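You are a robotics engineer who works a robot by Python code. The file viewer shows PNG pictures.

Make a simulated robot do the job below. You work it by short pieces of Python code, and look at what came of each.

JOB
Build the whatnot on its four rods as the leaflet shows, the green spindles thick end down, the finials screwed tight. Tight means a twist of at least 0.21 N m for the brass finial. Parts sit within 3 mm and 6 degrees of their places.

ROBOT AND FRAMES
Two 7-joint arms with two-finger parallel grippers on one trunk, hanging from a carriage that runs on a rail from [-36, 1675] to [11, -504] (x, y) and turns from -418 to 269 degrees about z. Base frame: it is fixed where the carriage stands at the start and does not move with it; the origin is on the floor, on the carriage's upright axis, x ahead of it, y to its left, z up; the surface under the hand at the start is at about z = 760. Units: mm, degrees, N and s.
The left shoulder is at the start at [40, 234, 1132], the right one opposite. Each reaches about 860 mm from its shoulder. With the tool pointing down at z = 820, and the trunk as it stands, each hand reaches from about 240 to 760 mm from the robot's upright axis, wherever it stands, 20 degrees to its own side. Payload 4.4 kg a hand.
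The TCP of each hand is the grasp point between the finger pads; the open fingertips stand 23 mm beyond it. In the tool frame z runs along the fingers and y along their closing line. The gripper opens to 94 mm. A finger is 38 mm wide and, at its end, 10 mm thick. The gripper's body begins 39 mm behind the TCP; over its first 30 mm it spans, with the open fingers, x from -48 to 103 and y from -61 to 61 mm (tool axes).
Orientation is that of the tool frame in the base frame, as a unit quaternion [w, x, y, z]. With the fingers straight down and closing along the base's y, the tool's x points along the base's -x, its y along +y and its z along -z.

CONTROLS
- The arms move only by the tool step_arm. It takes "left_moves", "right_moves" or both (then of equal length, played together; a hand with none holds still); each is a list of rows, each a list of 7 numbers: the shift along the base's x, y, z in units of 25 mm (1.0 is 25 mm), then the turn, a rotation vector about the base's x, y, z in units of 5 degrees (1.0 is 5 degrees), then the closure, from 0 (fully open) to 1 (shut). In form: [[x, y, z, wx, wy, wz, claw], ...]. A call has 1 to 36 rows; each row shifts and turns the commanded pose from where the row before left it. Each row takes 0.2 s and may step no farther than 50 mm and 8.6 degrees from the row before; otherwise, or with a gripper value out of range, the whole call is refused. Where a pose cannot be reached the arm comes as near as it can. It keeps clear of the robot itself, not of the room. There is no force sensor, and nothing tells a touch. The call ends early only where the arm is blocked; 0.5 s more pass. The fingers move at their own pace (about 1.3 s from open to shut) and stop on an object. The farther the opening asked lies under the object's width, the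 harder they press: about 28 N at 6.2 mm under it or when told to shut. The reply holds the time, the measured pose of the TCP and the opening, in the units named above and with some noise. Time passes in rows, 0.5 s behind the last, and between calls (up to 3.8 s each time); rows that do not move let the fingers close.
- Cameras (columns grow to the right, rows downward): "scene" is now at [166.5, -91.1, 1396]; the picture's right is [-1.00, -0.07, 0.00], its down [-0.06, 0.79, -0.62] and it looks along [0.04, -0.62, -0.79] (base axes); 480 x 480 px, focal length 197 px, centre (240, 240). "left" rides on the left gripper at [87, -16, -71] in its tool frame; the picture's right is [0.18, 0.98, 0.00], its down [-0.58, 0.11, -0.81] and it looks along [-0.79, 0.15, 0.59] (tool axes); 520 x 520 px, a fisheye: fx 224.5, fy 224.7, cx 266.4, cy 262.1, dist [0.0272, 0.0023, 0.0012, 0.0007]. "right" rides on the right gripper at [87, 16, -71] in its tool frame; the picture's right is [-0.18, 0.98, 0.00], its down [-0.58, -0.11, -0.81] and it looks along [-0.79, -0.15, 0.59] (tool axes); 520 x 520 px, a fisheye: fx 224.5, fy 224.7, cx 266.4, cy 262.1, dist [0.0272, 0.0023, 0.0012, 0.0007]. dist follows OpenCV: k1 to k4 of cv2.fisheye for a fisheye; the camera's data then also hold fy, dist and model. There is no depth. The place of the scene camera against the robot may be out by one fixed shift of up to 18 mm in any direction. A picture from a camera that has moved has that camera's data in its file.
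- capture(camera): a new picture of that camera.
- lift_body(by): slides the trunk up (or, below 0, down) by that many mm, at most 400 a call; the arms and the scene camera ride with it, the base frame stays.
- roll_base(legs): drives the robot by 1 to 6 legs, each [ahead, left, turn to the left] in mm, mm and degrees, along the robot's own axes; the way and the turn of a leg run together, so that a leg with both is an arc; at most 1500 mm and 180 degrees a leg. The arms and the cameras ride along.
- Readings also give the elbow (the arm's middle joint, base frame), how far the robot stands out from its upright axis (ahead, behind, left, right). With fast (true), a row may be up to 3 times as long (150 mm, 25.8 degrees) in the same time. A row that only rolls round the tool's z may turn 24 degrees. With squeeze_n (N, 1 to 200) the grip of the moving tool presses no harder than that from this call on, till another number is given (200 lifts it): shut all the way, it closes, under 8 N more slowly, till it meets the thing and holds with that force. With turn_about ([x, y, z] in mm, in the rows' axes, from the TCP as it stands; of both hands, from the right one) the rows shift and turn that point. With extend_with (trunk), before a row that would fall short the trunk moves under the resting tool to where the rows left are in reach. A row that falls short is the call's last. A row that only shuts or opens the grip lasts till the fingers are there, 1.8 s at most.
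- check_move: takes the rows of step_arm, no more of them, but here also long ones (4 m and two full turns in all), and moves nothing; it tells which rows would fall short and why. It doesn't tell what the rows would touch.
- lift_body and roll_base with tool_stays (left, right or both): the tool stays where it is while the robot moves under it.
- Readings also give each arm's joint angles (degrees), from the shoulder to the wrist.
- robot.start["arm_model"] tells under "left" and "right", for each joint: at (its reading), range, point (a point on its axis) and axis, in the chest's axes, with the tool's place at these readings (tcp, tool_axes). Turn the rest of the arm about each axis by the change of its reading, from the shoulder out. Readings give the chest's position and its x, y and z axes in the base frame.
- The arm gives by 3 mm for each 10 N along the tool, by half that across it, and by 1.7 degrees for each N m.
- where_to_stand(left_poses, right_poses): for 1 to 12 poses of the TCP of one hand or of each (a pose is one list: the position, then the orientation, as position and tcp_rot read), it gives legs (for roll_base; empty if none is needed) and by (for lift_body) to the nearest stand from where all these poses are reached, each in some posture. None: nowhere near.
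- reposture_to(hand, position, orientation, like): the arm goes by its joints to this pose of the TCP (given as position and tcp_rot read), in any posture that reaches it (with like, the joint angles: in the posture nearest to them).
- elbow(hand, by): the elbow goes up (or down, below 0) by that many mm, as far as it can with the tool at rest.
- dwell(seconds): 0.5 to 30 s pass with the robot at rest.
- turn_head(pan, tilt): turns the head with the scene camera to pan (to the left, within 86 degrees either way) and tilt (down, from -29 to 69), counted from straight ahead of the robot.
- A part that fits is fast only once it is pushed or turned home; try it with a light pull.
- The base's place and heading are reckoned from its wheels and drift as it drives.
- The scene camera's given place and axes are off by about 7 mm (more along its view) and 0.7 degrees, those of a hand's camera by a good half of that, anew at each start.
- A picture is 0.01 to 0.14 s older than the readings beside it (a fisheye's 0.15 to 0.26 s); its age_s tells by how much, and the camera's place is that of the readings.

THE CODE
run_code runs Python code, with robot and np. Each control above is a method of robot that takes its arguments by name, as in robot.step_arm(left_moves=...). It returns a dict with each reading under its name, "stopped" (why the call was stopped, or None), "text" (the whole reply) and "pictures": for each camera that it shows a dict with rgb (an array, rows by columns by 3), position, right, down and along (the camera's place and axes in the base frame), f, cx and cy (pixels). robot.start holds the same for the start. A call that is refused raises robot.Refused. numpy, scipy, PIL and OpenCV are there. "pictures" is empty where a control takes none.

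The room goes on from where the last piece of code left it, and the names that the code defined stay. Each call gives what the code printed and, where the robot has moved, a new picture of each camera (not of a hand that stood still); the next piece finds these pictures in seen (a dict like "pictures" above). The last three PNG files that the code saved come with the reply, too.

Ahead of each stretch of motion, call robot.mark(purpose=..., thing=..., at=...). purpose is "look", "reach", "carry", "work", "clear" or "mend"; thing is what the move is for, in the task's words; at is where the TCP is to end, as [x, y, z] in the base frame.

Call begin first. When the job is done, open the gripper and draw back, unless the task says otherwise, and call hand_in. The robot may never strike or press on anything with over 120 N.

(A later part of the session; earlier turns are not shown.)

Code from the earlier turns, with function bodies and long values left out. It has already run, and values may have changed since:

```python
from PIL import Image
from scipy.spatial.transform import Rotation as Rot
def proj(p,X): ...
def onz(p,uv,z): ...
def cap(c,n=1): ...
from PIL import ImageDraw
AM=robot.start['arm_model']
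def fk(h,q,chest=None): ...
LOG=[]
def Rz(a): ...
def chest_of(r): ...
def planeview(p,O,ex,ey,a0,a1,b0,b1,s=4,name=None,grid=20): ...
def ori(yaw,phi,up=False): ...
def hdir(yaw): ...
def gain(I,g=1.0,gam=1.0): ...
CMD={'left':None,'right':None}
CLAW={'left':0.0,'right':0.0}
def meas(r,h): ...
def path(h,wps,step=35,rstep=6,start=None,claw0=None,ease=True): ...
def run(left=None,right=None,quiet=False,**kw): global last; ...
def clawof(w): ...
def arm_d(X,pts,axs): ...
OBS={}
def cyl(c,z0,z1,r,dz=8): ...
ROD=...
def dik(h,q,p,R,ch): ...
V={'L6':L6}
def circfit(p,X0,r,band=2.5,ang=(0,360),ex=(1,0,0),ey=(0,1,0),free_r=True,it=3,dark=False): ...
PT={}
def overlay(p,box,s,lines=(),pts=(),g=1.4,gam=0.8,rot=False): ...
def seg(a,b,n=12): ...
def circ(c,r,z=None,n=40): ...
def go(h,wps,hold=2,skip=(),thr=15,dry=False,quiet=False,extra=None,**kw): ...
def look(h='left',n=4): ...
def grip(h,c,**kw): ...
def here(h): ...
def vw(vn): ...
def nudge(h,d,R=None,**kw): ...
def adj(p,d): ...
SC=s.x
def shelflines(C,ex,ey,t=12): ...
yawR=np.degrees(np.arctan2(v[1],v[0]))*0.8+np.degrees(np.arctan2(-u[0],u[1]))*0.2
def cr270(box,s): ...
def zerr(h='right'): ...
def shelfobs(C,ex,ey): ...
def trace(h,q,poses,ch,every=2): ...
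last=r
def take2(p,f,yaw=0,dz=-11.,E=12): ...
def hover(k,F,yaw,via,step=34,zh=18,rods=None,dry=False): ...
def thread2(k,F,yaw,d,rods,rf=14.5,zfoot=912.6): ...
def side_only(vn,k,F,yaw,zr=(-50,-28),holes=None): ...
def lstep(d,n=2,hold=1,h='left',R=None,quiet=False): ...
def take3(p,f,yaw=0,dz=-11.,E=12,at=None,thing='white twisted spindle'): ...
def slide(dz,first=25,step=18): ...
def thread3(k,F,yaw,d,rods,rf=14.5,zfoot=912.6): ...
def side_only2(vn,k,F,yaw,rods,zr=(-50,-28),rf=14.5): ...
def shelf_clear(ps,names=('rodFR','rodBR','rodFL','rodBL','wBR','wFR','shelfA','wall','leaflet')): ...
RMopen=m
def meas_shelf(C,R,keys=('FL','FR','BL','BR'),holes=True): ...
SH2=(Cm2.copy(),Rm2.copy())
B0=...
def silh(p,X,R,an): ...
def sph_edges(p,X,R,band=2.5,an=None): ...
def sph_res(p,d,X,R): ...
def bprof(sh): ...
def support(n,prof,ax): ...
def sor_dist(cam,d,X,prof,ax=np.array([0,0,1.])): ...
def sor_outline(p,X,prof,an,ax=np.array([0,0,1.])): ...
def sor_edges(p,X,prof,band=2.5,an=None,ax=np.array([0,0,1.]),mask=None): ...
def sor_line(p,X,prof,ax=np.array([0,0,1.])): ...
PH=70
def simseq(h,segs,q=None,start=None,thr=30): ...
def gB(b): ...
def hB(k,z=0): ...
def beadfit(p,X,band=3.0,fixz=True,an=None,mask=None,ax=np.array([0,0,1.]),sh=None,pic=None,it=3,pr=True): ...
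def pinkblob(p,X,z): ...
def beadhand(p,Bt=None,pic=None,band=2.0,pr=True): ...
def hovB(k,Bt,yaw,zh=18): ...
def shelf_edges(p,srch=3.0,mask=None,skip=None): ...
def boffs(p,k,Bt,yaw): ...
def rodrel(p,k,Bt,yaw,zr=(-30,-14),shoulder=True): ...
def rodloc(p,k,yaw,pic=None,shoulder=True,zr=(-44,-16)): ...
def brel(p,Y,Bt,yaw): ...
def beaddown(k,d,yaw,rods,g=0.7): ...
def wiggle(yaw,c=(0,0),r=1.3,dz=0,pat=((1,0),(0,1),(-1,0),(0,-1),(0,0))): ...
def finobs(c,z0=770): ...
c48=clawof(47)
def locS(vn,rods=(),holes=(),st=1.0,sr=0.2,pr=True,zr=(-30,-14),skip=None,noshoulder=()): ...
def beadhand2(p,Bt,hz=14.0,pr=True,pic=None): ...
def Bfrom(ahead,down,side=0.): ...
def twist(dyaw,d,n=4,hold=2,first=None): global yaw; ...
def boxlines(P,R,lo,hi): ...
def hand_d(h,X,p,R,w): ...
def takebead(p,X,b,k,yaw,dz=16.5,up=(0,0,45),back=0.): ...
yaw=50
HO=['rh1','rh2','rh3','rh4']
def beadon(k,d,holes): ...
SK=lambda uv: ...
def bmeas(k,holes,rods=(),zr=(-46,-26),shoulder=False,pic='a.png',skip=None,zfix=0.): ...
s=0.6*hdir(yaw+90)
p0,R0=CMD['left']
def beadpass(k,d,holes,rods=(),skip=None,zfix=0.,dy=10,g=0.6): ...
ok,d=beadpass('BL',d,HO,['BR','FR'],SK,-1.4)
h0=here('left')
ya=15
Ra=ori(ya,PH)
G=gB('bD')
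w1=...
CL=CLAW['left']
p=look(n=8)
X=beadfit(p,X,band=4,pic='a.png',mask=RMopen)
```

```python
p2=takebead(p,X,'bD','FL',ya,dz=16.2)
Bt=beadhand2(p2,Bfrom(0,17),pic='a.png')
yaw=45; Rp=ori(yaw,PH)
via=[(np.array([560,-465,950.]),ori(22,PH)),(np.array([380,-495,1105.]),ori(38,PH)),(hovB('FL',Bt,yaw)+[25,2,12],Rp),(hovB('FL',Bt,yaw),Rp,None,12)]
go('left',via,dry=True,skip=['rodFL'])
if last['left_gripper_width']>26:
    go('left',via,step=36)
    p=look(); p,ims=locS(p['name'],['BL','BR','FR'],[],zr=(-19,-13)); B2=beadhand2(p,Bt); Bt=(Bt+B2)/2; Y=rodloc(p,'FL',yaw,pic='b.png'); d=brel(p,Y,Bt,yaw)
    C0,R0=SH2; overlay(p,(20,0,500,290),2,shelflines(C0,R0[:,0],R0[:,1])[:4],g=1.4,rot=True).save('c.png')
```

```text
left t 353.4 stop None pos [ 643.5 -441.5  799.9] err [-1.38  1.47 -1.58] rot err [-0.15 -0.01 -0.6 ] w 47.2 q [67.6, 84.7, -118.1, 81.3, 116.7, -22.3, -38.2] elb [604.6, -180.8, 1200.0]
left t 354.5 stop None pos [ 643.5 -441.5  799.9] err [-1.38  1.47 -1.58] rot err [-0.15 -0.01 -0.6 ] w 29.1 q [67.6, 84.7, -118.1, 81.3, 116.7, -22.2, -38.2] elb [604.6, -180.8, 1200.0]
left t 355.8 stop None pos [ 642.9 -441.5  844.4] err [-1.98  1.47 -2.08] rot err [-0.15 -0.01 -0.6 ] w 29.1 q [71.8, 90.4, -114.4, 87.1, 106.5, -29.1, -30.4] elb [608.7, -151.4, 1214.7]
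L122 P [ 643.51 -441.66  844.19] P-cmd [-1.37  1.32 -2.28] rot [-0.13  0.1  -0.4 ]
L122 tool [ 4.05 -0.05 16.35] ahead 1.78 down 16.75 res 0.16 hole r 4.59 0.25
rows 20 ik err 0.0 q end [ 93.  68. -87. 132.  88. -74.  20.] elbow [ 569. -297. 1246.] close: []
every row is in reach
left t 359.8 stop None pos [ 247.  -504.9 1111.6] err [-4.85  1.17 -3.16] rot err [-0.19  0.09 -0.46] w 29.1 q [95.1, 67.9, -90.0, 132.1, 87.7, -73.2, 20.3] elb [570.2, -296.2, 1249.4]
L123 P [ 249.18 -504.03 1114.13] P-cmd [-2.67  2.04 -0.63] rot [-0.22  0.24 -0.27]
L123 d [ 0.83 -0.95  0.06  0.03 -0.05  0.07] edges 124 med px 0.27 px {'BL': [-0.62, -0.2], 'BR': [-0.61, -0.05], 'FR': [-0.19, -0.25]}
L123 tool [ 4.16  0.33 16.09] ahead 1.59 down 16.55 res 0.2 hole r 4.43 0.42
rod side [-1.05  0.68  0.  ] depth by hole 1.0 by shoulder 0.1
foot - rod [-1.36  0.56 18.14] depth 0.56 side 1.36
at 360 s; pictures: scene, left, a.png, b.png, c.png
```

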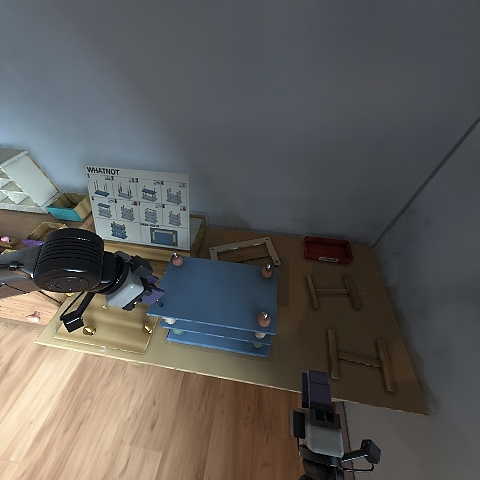

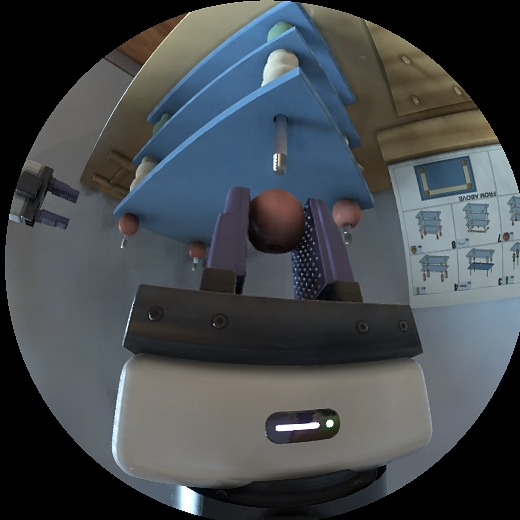

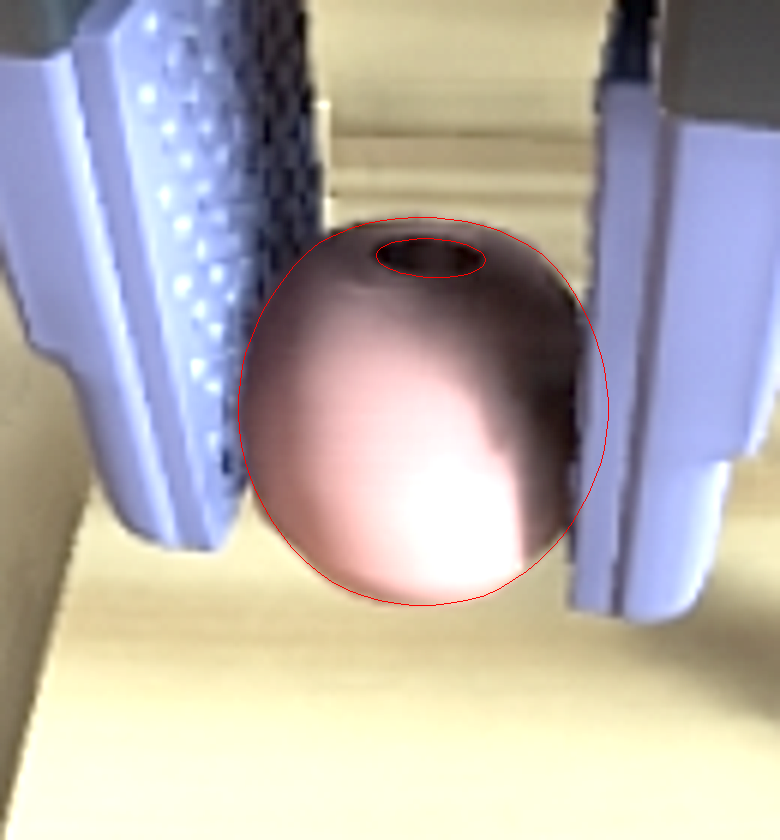

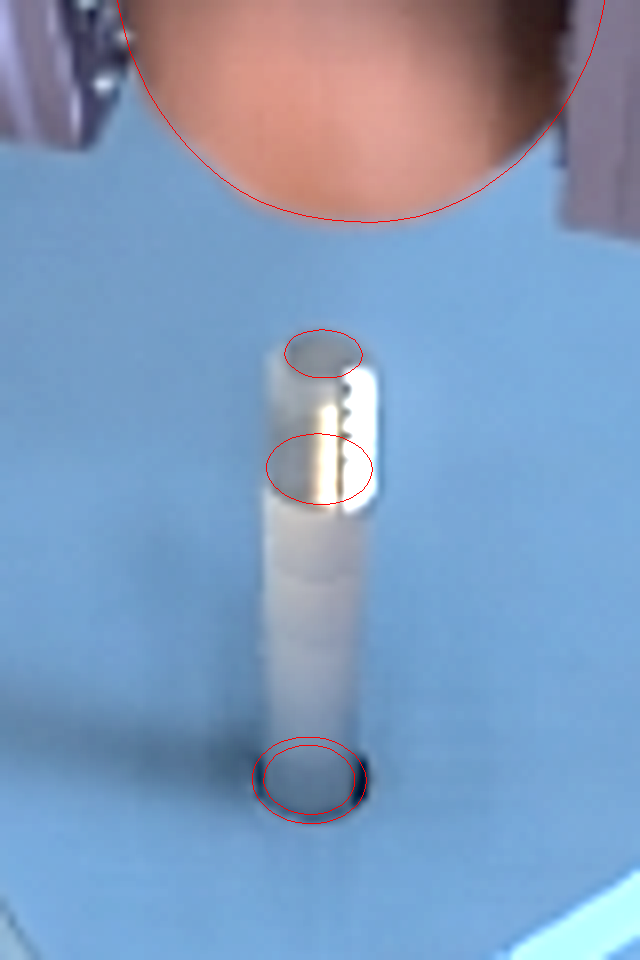

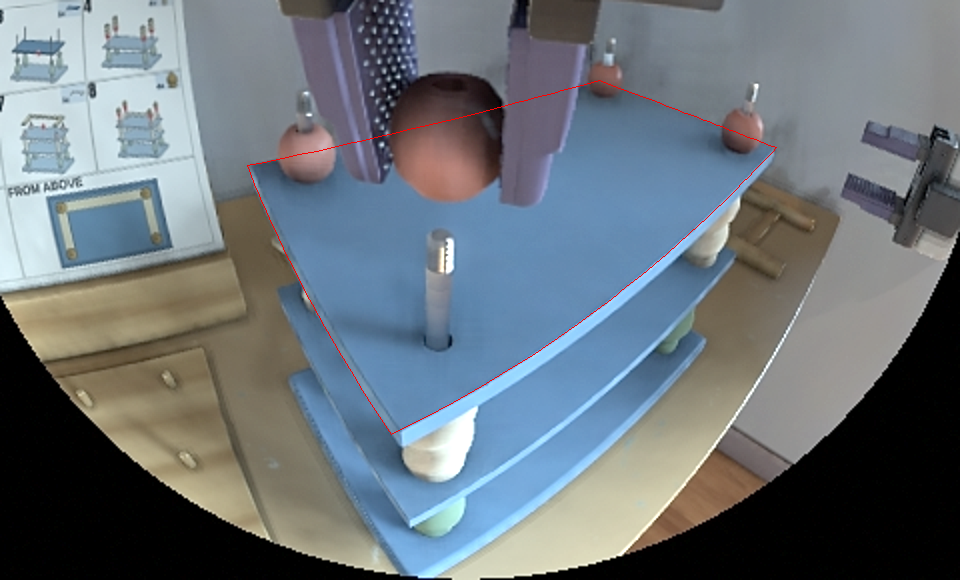

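```python
SK2=lambda uv:uv[0]>296 and uv[1]<205
RD=['BL','BR','FR']
p,ims=locS(p['name'],RD,[],zr=(-19,-13),skip=SK2); Y=rodloc(p,'FL',yaw); d=brel(p,Y,Bt,yaw)
nudge('left',[-d[0],-d[1],4.5-d[2]],step=8)
p,d=bmeas('FL',[],RD,skip=lambda uv:uv[0]>294 and uv[1]<212,zr=(-44,-16),shoulder=True)
```

```text
L123 d [ 1.88 -1.1  -0.16  0.03  0.05 -0.03] edges 89 med px 0.18 px {'BL': [0.03, -0.08], 'BR': [-0.55, -0.05], 'FR': [-0.2, -0.2]}
rod side [-0.37  0.25  0.  ] depth by hole 0.5 by shoulder -0.52
foot - rod [-1.31  0.4  17.92] depth 0.65 side 1.21
left t 360.9 stop None pos [ 251.  -504.8 1098.1] err [-2.16  1.67 -3.24] rot err [-0.19  0.09 -0.46] w 29.1 q [93.4, 68.2, -90.7, 132.0, 85.7, -71.9, 20.0] elb [570.7, -295.0, 1244.0]
L124 P [ 251.08 -505.08 1099.76] P-cmd [-2.09  1.39 -1.58] rot [-0.17  0.24 -0.2 ]
L124 d [ 1.53 -0.58  0.92  0.16 -0.08 -0.03] edges 94 med px 0.16 px {'BL': [0.07, -0.0], 'BR': [0.1, -0.36], 'FR': [-0.44, -0.2]}
L124 tool [ 4.46  0.36 15.85] ahead 1.23 down 16.42 res 0.28 hole r 4.22 0.39
rod side [-0.33  0.23  0.  ] depth by hole 0.8 by shoulder -0.12
foot - rod [0.41 0.22 4.62] depth -0.44 side -0.13
zerr -3.2414544516516344
at 361 s; pictures: scene, left, a.png
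```

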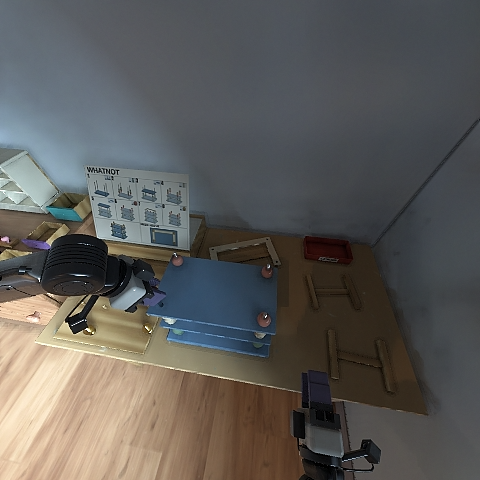

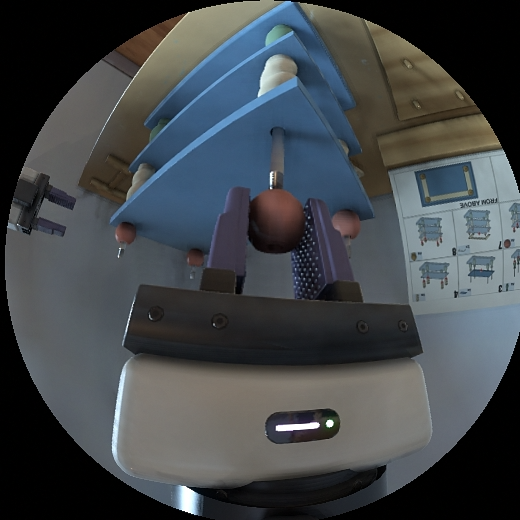

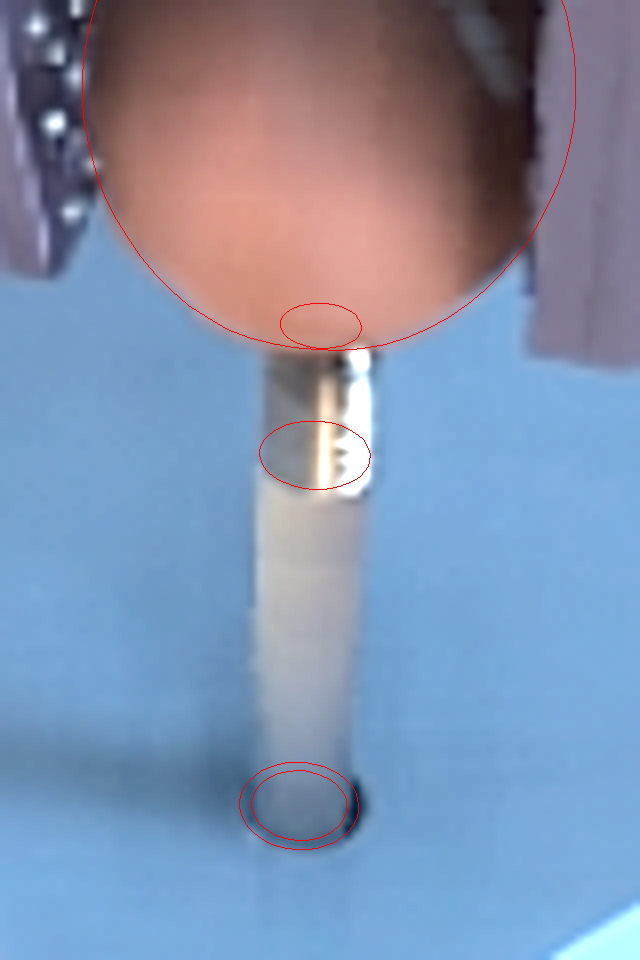

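```python
s=-0.4*hdir(yaw)
twist(6,[0,0,-4.5],n=3,first=np.array([s[0],s[1],-4.0]))
SK2=lambda uv:uv[0]>294 and uv[1]<215
p,d=bmeas('FL',[],RD,skip=SK2)
```

```text
left t 362.2 stop None pos [ 251.6 -504.9 1091. ] err [-1.97  1.41 -1.84] rot err [-0.3   0.28 -0.43] w 29.1 q [92.0, 68.5, -90.9, 131.3, 86.7, -70.4, 12.5] elb [572.7, -296.7, 1242.3]
L125 P [ 251.93 -504.94 1090.81] P-cmd [-1.64  1.37 -2.03] rot [-0.24  0.2  -0.22]
L125 d [ 1.03 -0.68  0.82 -0.11  0.06  0.16] edges 88 med px 0.17 px {'BL': [0.11, 0.12], 'BR': [-0.06, -0.02], 'FR': [-0.53, -0.54]}
L125 tool [ 4.22  0.22 16.13] ahead 1.55 down 16.6 res 0.2 hole r 4.34 0.35
rod side [-0.11  0.1   0.  ] depth by hole 0.3 by shoulder -0.82
foot - rod [ 0.32  0.24 -4.42] depth -0.4 side -0.01
zerr -1.8414544516515434
at 362 s; pictures: scene, left, a.png
```

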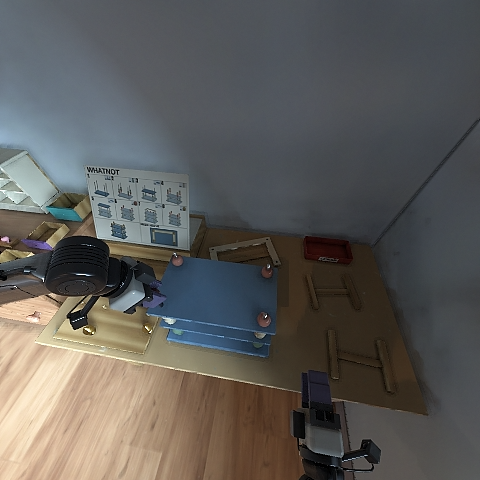

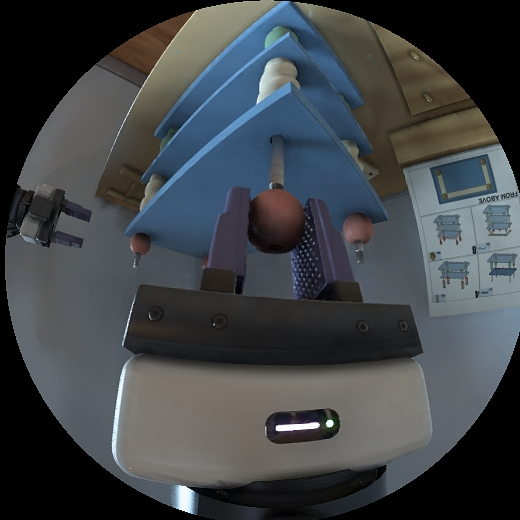

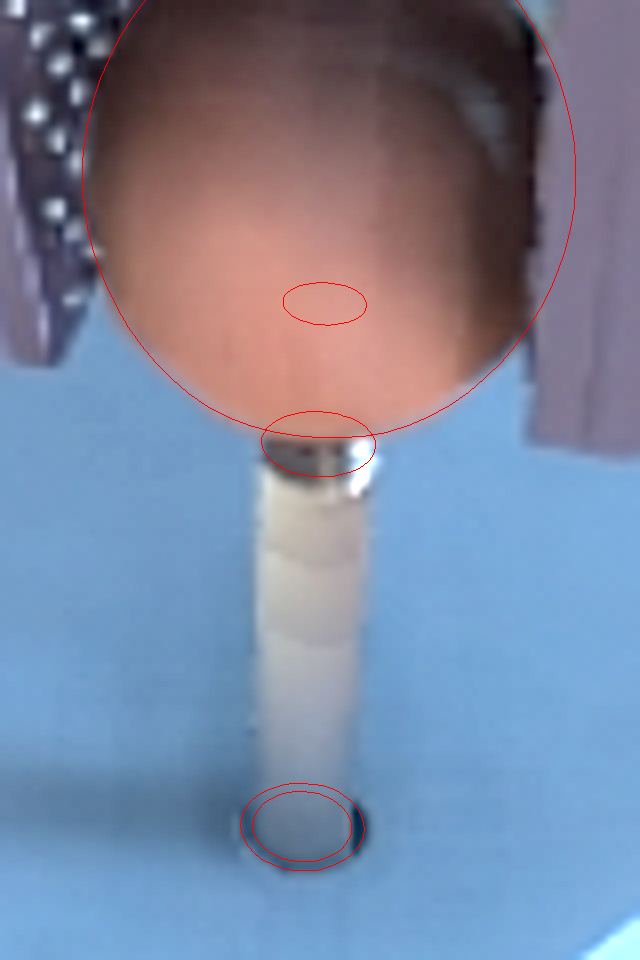

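```python
SK2=lambda uv:uv[0]>292 and uv[1]<222
ok,d=beadpass('FL',d,[],['BL','FR'],SK2,0.,dy=9,g=0.0)
```

```text
left t 363.9 stop None pos [ 250.7 -504.2 1079.3] err [-3.04  2.31 -1.96] rot err [-0.2   0.22 -0.08] w 29.1 q [91.3, 68.6, -92.4, 129.8, 89.0, -68.5, 1.6] elb [570.2, -296.2, 1237.7]
L126 P [ 251.98 -504.61 1079.88] P-cmd [-1.76  1.9  -1.38] rot [-0.21  0.27  0.07]
L126 d [ 1.42 -1.34  0.53 -0.06  0.05 -0.11] edges 80 med px 0.17 px {'BL': [-0.02, -0.2], 'FR': [-0.8, 0.06]}
L126 tool [ 4.29  0.3  15.97] ahead 1.43 down 16.47 res 0.21 hole r 4.45 0.3
rod side [-0.29  0.34  0.  ] depth by hole 0.5 by shoulder 0.16
foot - rod [  0.94  -0.01 -15.64] depth -0.81 side -0.48
zerr -1.9579126577334591
left t 365.1 stop None pos [ 250.9 -502.7 1044.5] err [-2.84  3.81 -2.38] rot err [-0.2   0.22 -0.08] w 29.1 q [87.1, 68.3, -94.2, 129.6, 84.0, -65.1, 2.1] elb [570.3, -295.5, 1225.8]
-2.380191511140083
at 365 s; pictures: scene, left, a.png
```

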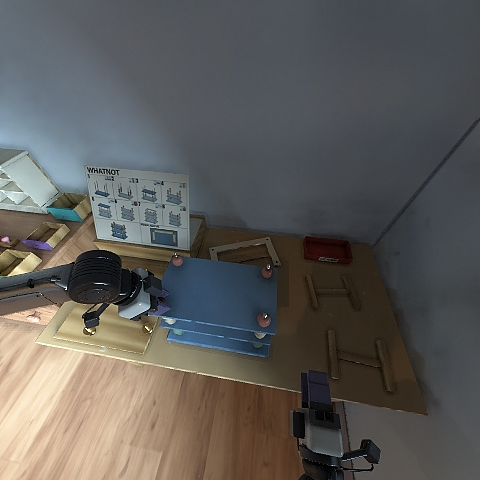

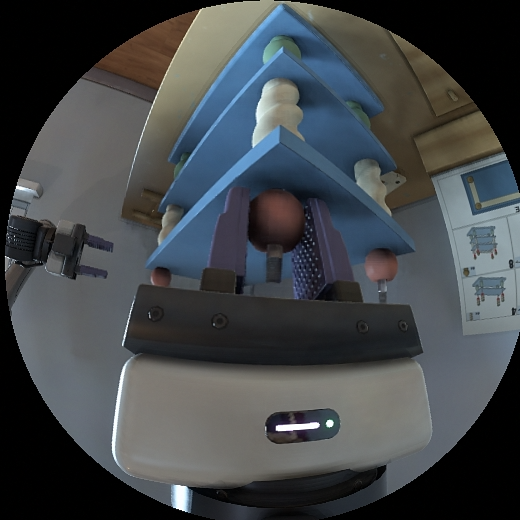

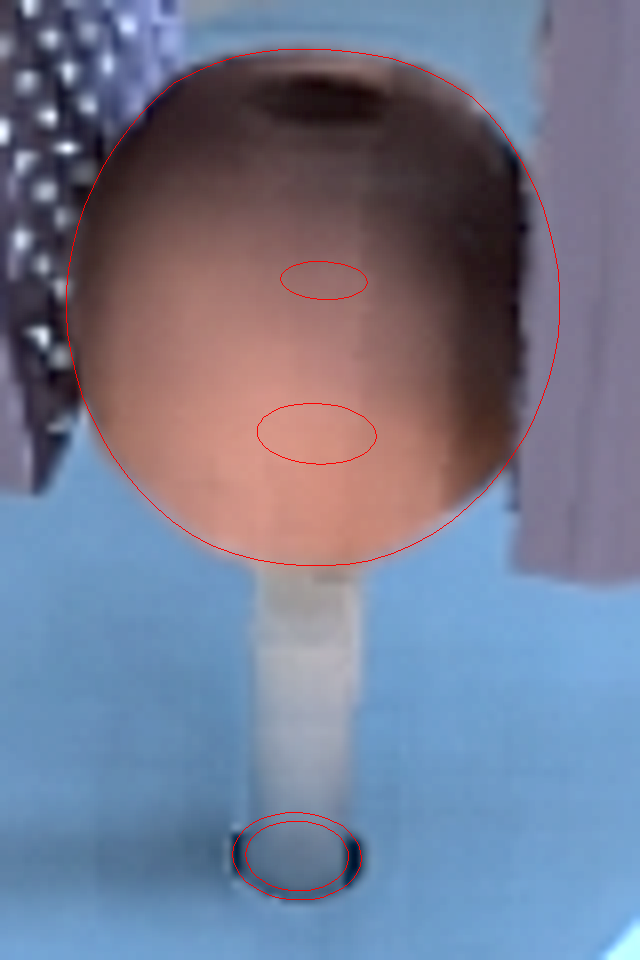

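```python
OBS['bFL']=cyl(ROD['FL'],1014,1043,16)
H4=np.array([PT[k] for k in('rh1','rh2','rh3','rh4')]); print(H4, np.linalg.norm(H4[0]-H4[1]),np.linalg.norm(H4[2]-H4[3]),np.linalg.norm(H4[0]-H4[2]),np.linalg.norm(H4[1]-H4[3]))
exr=(H4[0]-H4[2]+H4[1]-H4[3]); exr[2]=0; exr/=np.linalg.norm(exr); eyr=np.cross([0,0,1],exr); Cr=H4.mean(0); yawr=np.degrees(np.arctan2(exr[1],exr[0])); print(Cr,yawr)
Sx=cap('scene',16); S=adj(Sx,SC)
ims=[]
for p_ in (vw('L83'),vw('L104'),S):
    I=gain(planeview(p_,Cr,-exr,-eyr,-170,170,-100,100,3,grid=0),1.6,.75); D=ImageDraw.Draw(I)
    for a in(-145,-115,115,145): D.line([((170-a)*3,0),((170-a)*3,600)],fill=(255,0,0))
    for b in(-80,-50,80): D.line([(0,(100+b)*3),(1020,(100+b)*3)],fill=(255,0,0))
    ims.append(np.array(I))
Image.fromarray(np.vstack(ims)).save('a.png')
Gr=Cr-65*eyr+[0,0,8]
def quat(R): x=Rot.from_matrix(R).as_quat(); return [float(x[3]),float(x[0]),float(x[1]),float(x[2])]
for yw in (90-yawr,):
    poses=[[float(v) for v in Gr]+quat(ori(yw,90)),[float(v) for v in Gr+[0,0,300]]+quat(ori(yw,90)),[124.,-640.,1100.]+quat(ori(90-yawR,90)),[124.,-640.,1055.]+quat(ori(90-yawR,90))]
    print(robot.where_to_stand(left_poses=poses))
print(robot.start['text'][:1500])
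```

```text
[[ 183.98 -742.16  791.6 ]
 [ 235.16 -861.73  791.66]
 [ -54.5  -844.05  792.26]
 [  -3.32 -962.89  792.66]] 130.06347363644784 129.38722510166642 259.3376192018691 259.05248620280577
[  90.33 -852.71  792.05] 23.061038970960556
{'stopped': None, 'text': 'legs: [[270.9, 8.4, 0.0]]\nby: -100.0', 'legs': [[270.9, 8.4, 0.0]], 'by': -100.0, 'pictures': {}}
time_s: 0.0
left_position: [444.6, -51.5, 1033.6]
left_tcp_rot: [0.0, 0.0, 1.0, 0.0]
left_gripper_width: 93.7
left_joint angles: [77.3, 5.8, -64.9, 99.6, 80.4, -115.2, 88.9]
left_elbow: [411.3, 245.7, 1060.9]
right_position: [319.6, -480.4, 1067.3]
right_tcp_rot: [0.0, -0.001, 1.0, -0.001]
right_gripper_width: 93.9
right_joint angles: [-13.9, 81.1, 38.6, 124.1, 96.6, -115.2, 31.4]
right_elbow: [53.2, -608.7, 1088.7]
trunk travel left (down, up): [-269.0, 501.0]
robot x, y, heading: [-2.2, 2.1, -0.0]
stands out: [500.0, 94.0, 312.0, 680.0]
chest position: [1.3, 0.6, 1131.7]
chest axes: [[1.0, 0.0, 0.0], [0.0, 1.0, 0.0], [0.0, 0.0, 1.0]]
head pan, tilt: [-85.9, 51.9]
at 365 s; pictures: scene, a.png
```

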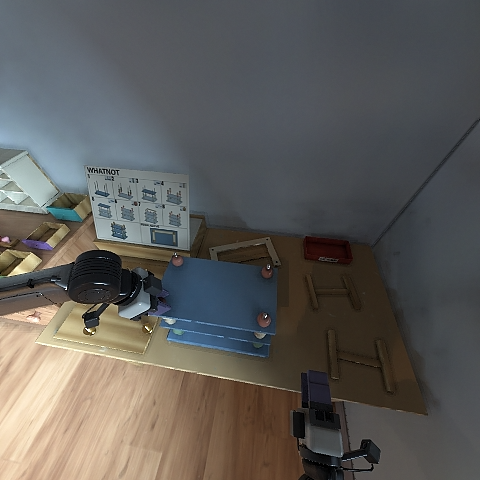

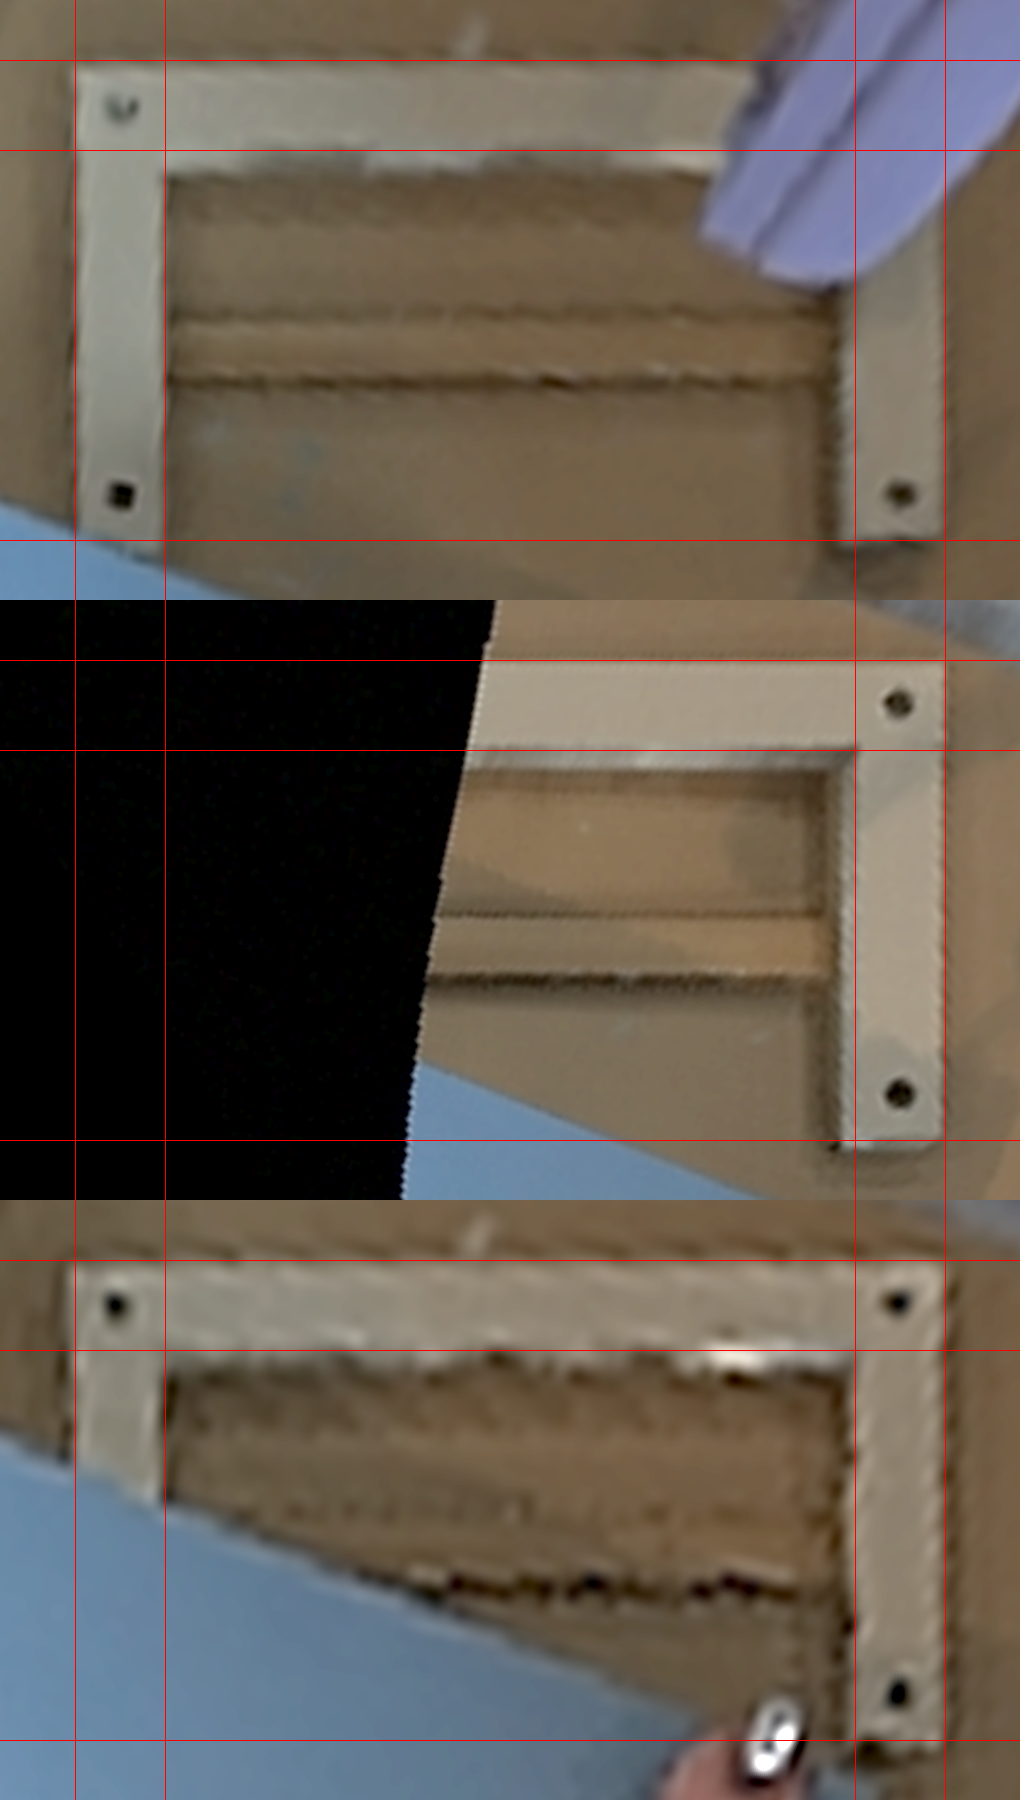

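```python
print(AM['left'].keys(), AM['left']['point'], AM['left']['range'])
out=[]
for vn in V:
    if vn[0] not in 'LR': continue
    p_=vw(vn); X=np.array([0,-190,1080.]); d=X-p_['position']; uv=proj(p_,X)
    if d@p_['along']>0 and np.hypot(uv[0]-266,uv[1]-262)<255 and (uv[1]<280 or uv[0]<105 or uv[0]>440): out.append((vn,uv.round()))
print(out)
p_=vw('L102')
lines=boxlines(np.array([1,-85,1234.]),np.eye(3),[-150,-120,-200],[150,94,100])
overlay(p_,(0,300,200,520),5,lines,g=1.5,rot=True).save('a.png')
```

```text
dict_keys(['at', 'range', 'point', 'axis', 'slides', 'tcp', 'tool_axes']) [[40.0, 161.4, 0.0], [40.0, 234.3, 0.0], [149.0, 245.7, -24.6], [409.1, 243.9, -69.8], [441.8, 148.1, -30.2], [445.7, -52.2, 63.9], [445.7, -52.2, 8.9]] [[-66.0, 170.0], [-23.0, 147.0], [-147.0, 147.0], [2.0, 144.0], [-164.0, 164.0], [-115.0, 115.0], [-172.0, 172.0]]
[]
at 365 s; pictures: a.png
```

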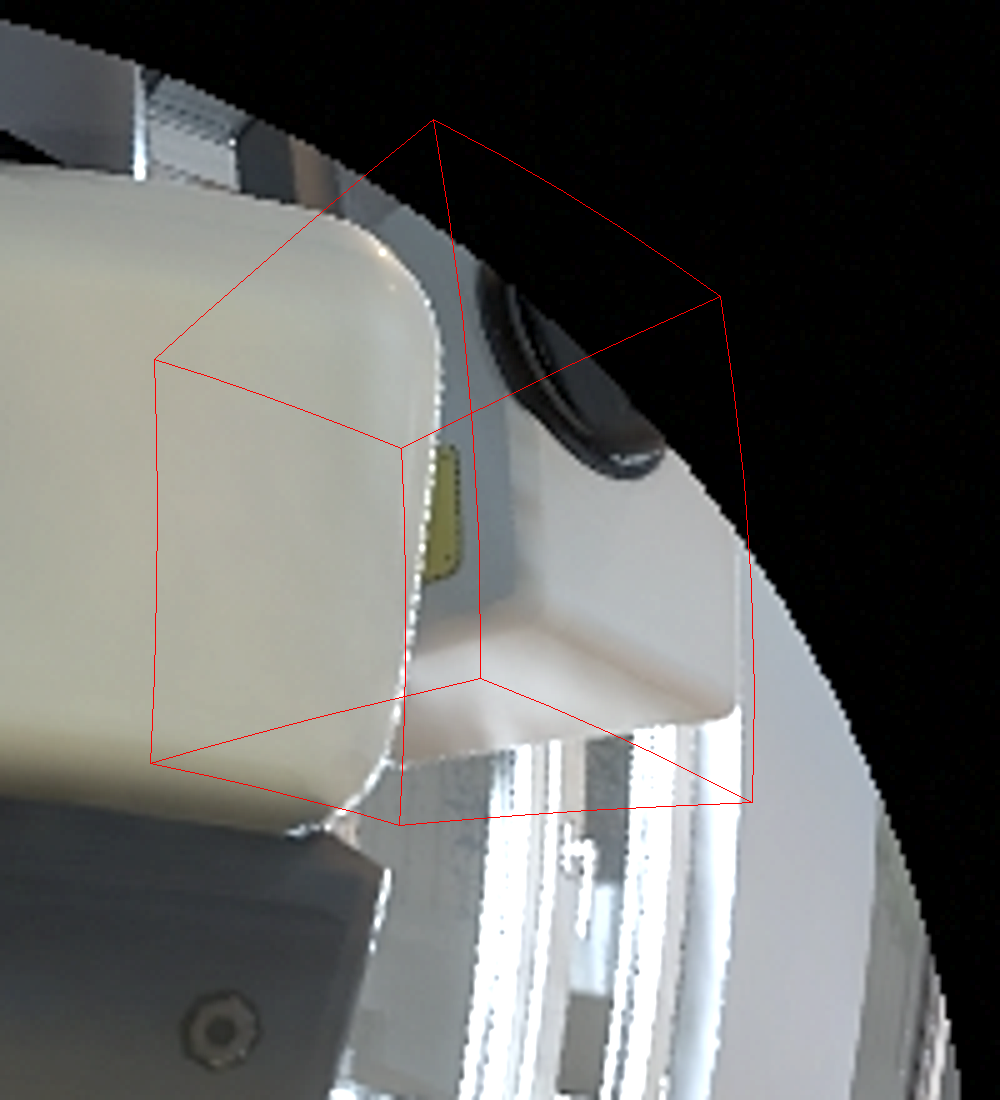

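```python
def simc(h,poses,ch,q,skip=(),thr=40,w=None,verbose=False):
    names=[k for k in OBS if k not in skip]; X=np.vstack([OBS[k] for k in names]); idx=np.concatenate([[i]*len(OBS[k]) for i,k in enumerate(names)])
    worst={}; emax=0; qs=[]
    for i,(p,R,c) in enumerate(poses):
        q,e=dik(h,q,p,R,ch); emax=max(emax,e); _,_,pts,axs=fk(h,q,ch); qs.append(q)
        D=hand_d(h,X,p,R,94*(1-c) if w is None else w); D.update(arm_d(X,pts,axs))
        for part,d in D.items():
            for j in np.unique(idx[d<thr]):
                m=d[idx==j].min(); key=(part,names[j])
                if key not in worst or m<worst[key][0]: worst[key]=(round(float(m),1),i)
        if verbose: print(i,p,q.round(),pts[3].round(),round(e,1))
    qs=np.array(qs); print('rows',len(poses),'ik err',round(emax,1),'q end',q.round(),'min',qs.min(0).round(),'max',qs.max(0).round(),'elbow',pts[3].round(),'close:',sorted([(v,k) for k,v in worst.items()]))
    return q
OBS['backwall']=np.array([[x,-1040,z] for x in np.arange(-200,400,15) for z in np.arange(760,1300,15)],float)
ch0=chest_of(last); h0=here('left'); yg=90-yawr; Gr=Cr-65*eyr+[0,0,9]; print(Gr)
q1=simc('left',path('left',[(h0+[0,0,66],None)]),ch0,np.array(last['left_joint angles']),w=47,skip=['bFL','rodFL','shelfB','wFL'])
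for adv in (200,230,260):
    dv=np.array([adv*0.0216,-adv,0]); ch=(ch0[0]+dv,ch0[1]); st=(h0+[0,0,66]+dv,CMD['left'][1])
    ps=path('left',[(np.array([170,-840,1060.]),ori(64,70)),(Gr+[8,12,130],ori(yg,70)),(Gr+[0,0,45],None),(Gr,None)],start=st)
    print(adv); q=simc('left',ps,ch,q1,w=56,skip=['rail','table'])
    ps=path('left',[(Gr+[0,0,40],None),(Gr+[0,10,160],ori(75,70)),(np.array([128,-870,1112.]),ori(90-yawR,70))],start=(Gr,ori(yg,70))); q=simc('left',ps,ch,q,w=30,skip=['rail','table'])
    ps=path('left',[(np.array([124,-640,1100.]),None),(np.array([124,-640,1062.]),None)],start=(np.array([128,-870,1112.])-dv,ori(90-yawR,70))); q=simc('left',ps,ch0,q,w=30,skip=['rail','table'])
# back wall position from the scene picture
print([onz(S,uv,760) for uv in ((260,231),(330,238),(373,246))])
```

```text
[ 115.79 -912.51  801.05]
rows 3 ik err 0.0 q end [ 94.  69. -90. 129.  94. -73.   1.] min [ 89.  69. -93. 129.  87. -73.   1.] max [ 94.  69. -90. 129.  94. -67.   1.] elbow [ 571. -293. 1248.] close: []
200
rows 14 ik err 0.0 q end [ 66.  22. -96.  61.  88. -49. -29.] min [ 66.  22. -96.  61.  87. -72. -29.] max [ 94.  66. -90. 127.  93. -49.   1.] elbow [ 348. -654. 1088.] close: [((29.5, 13), ('elbow', 'bBL')), ((29.6, 13), ('fore2', 'shelfB')), ((31.3, 13), ('upper', 'bBL')), ((31.3, 13), ('upper', 'rodBL')), ((32.7, 13), ('elbow', 'rodBL')), ((35.1, 13), ('elbow', 'shelfB')), ((36.8, 13), ('fore2', 'bBL')), ((37.8, 13), ('upper', 'rodFL')), ((39.1, 13), ('upper', 'shelfB'))]
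rows 11 ik err 0.0 q end [ 92.  35. -88.  88. 103. -77. -36.] min [ 68.  23. -96.  64.  87. -77. -36.] max [ 92.  35. -88.  88. 103. -50. -25.] elbow [ 427. -651. 1245.] close: [((39.9, 0), ('fore2', 'shelfB'))]
rows 4 ik err 0.0 q end [ 88.  38. -90.  96.  99. -72. -32.] min [ 88.  36. -90.  91.  99. -76. -34.] max [ 91.  38. -88.  96. 102. -72. -32.] elbow [ 440. -441. 1222.] close: [((19.7, 3), ('finger', 'shelfB')), ((25.9, 3), ('cam', 'rodBL'))]
230
rows 14 ik err 0.0 q end [ 67.  26. -98.  70.  83. -47. -22.] min [ 67.  26. -98.  70.  83. -72. -22.] max [ 94.  66. -90. 127.  93. -47.   1.] elbow [ 372. -677. 1092.] close: [((35.3, 13), ('fore', 'leaflet'))]
rows 11 ik err 0.0 q end [ 92.  38. -88.  96. 102. -76. -31.] min [ 68.  27. -98.  73.  83. -76. -31.] max [ 92.  38. -88.  96. 102. -49. -18.] elbow [ 444. -671. 1247.] close: [((37.9, 0), ('fore', 'leaflet'))]
rows 2 ik err 0.0 q end [ 88.  38. -90.  96.  99. -71. -32.] min [ 88.  38. -90.  96.  99. -74. -32.] max [ 90.  38. -89.  96. 100. -71. -32.] elbow [ 440. -441. 1224.] close: [((19.7, 1), ('finger', 'shelfB')), ((25.9, 1), ('cam', 'rodBL'))]
260
rows 13 ik err 0.0 q end [  67.   29. -100.   78.   78.  -46.  -14.] min [  67.   29. -100.   78.   78.  -72.  -14.] max [ 94.  66. -90. 128.  93. -46.   3.] elbow [ 392. -700. 1094.] close: [((24.8, 12), ('fore', 'leaflet'))]
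rows 11 ik err 0.0 q end [ 93.  41. -89. 103. 102. -74. -27.] min [  68.   30. -100.   81.   78.  -74.  -27.] max [ 93.  41. -89. 103. 102. -48. -12.] elbow [ 458. -692. 1250.] close: [((28.4, 0), ('fore', 'leaflet'))]
rows 4 ik err 0.0 q end [ 88.  38. -91.  96.  99. -71. -32.] min [ 88.  38. -91.  96.  99. -74. -32.] max [ 92.  40. -89. 100. 102. -71. -29.] elbow [ 439. -441. 1225.] close: [((19.7, 3), ('finger', 'shelfB')), ((25.9, 3), ('cam', 'rodBL'))]
[array([   35.01, -1038.8 ,   760.  ]), array([ -313.63, -1052.05,   760.  ]), array([ -512.14, -1035.56,   760.  ])]
at 365 s; pictures: none, as the robot has not moved
```

```python
def roll(a,**kw):
    global last
    b0=np.array(last['robot x, y, heading']); m0={h:meas(last,h) for h in CMD}; r=robot.roll_base(legs=[[a,0,0]],**kw); last=r; LOG.append(r); b1=np.array(r['robot x, y, heading'])
    Rr=Rz(b1[2]-b0[2])
    for h in CMD:
        CMD[h]=(np.r_[b1[:2],0]+Rr@(CMD[h][0]-np.r_[b0[:2],0]),Rr@CMD[h][1])
    print('roll',r['stopped'],b0,b1,[(h,meas(r,h)[0]-CMD[h][0],np.degrees(Rot.from_matrix(meas(r,h)[1]@CMD[h][1].T).as_rotvec())) for h in CMD],r['right_elbow'],r['chest position']); return r
c56=clawof(54)
robot.mark(purpose='clear',thing='pink bead',at=[float(x) for x in h0+[0,0,70]])
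grip('left',c48); go('left',[(h0+[0,0,70],None,c56,20)],hold=0,ease=False)
robot.mark(purpose='reach',thing='rail',at=[float(x) for x in Gr])
r=roll(220); print(r['text'][:200])
```

```text
left t 365.8 stop None pos [ 250.9 -502.9 1044.4] err [-2.84  3.61 -2.48] rot err [-0.27  0.18 -0.55] w 47.0 q [87.1, 68.3, -94.2, 129.5, 84.2, -65.1, 1.4] elb [570.3, -295.5, 1225.8]
left t 367.1 stop None pos [ 249.4 -503.9 1114.5] err [-4.34  2.61 -2.38] rot err [-0.27  0.18 -0.55] w 53.9 q [95.2, 68.2, -90.3, 129.6, 93.8, -72.0, 1.4] elb [570.7, -295.0, 1250.0]
roll None [  0.8 -84.8 -90.3] [   5.4 -303.6  -90.3] [('left', array([-1.84,  1.91, -3.28]), array([-0.36,  0.15, -0.42])), ('right', array([ 4.27, -0.62,  0.19]), array([-0.49, -0.01, -0.05]))] [-440.7, -401.3, 930.1] [6.7, -303.7, 1236.3]
time_s: 369.1
left_position: [256.5, -723.4, 1113.6]
left_tcp_rot: [0.047, 0.952, 0.251, -0.17]
left_gripper_width: 53.9
left_joint angles: [95.2, 68.3, -90.3, 129.6, 93.7, -71.9, 1.4]
left_elbow: [57
at 369 s; pictures: scene, right, left
```

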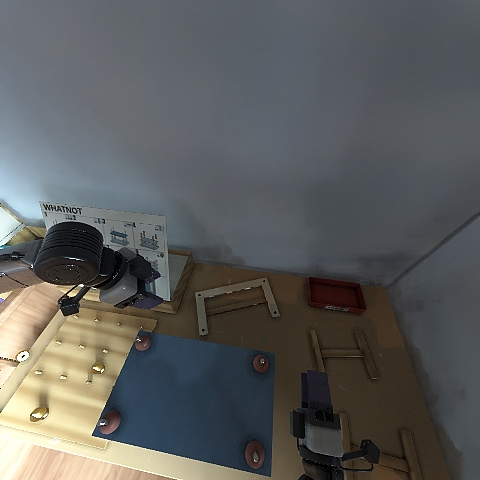

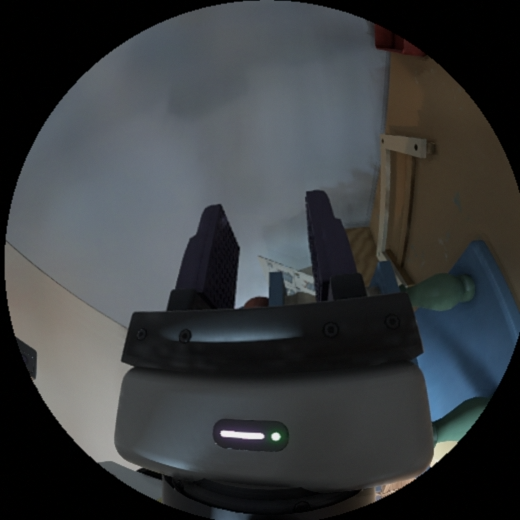

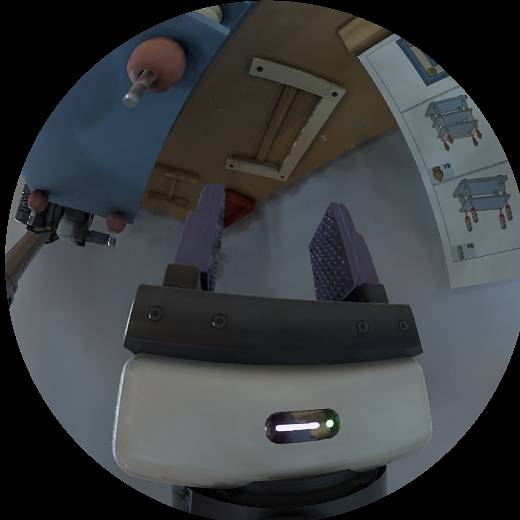

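```python
RM=RMopen
p=look(n=8); vn=p['name']
for f in HO:
    X,rr,e=circfit(p,PT[f],4.7,band=4,dark=True); print(f,X-PT[f],round(rr,2),round(e,2))
p,ims=locS(vn,['BL'],HO,st=2.5,sr=0.3,zr=(-19,-13))
for f in HO:
    X,rr,e=circfit(p,PT[f],4.7,band=3,dark=True); print(f,X-PT[f],round(rr,2),round(e,2))
def raillines(C,R,t=0):
    c=[(145,80),(145,-80),(-145,-80),(-145,80),(-115,80),(-115,-50),(115,-50),(115,80),(145,80)]
    c=[C+R@np.array([a,b,-t]) for a,b in c]; return [seg(c[i],c[i+1],20) for i in range(8)]
Rr=Rz(yawr)
overlay(p,(210,40,360,195),7,raillines(Cr,Rr)+[circ(PT[f],4.75) for f in HO],g=1.8,rot=True).save('a.png')
Sx=cap('scene',16); S=adj(Sx,SC); Sadv=S
overlay(S,(80,265,300,480),5,raillines(Cr,Rr)+[circ(ROD[k],3) for k in ROD]+shelflines(SH2[0],SH2[1][:,0],SH2[1][:,1])[:4],g=1.6).save('b.png')
print(S['position'])
```

```text
L127 P [ 257.01 -724.41 1114.45] P-cmd [-1.33  0.91 -2.43] rot [-0.21  0.25 -0.34]
rh1 [-0.11 -1.54  0.  ] 4.85 0.16
rh2 [ 0.   -1.12  0.  ] 5.04 0.2
rh3 [ 0.72 -1.36  0.  ] 4.34 0.47
rh4 [ 0.37 -0.08  0.  ] 3.95 0.44
L127 d [ 1.31  0.69  1.14  0.15  0.1  -0.15] edges 91 med px 0.23 px {'BL': [-2.07, 0.07], 'rh1': [-0.05, -0.0], 'rh2': [-0.09, 0.04], 'rh3': [0.17, -0.01], 'rh4': [0.38, 0.12]}
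rh1 [ 0.06 -0.05  0.  ] 4.86 0.15
rh2 [ 0.19 -0.03  0.  ] 5.05 0.19
rh3 [-0.27  0.33  0.  ] 4.45 0.36
rh4 [-0.43  1.28  0.  ] 3.91 0.38
[  25.88 -571.25 1512.38]
at 369 s; pictures: a.png, b.png
```

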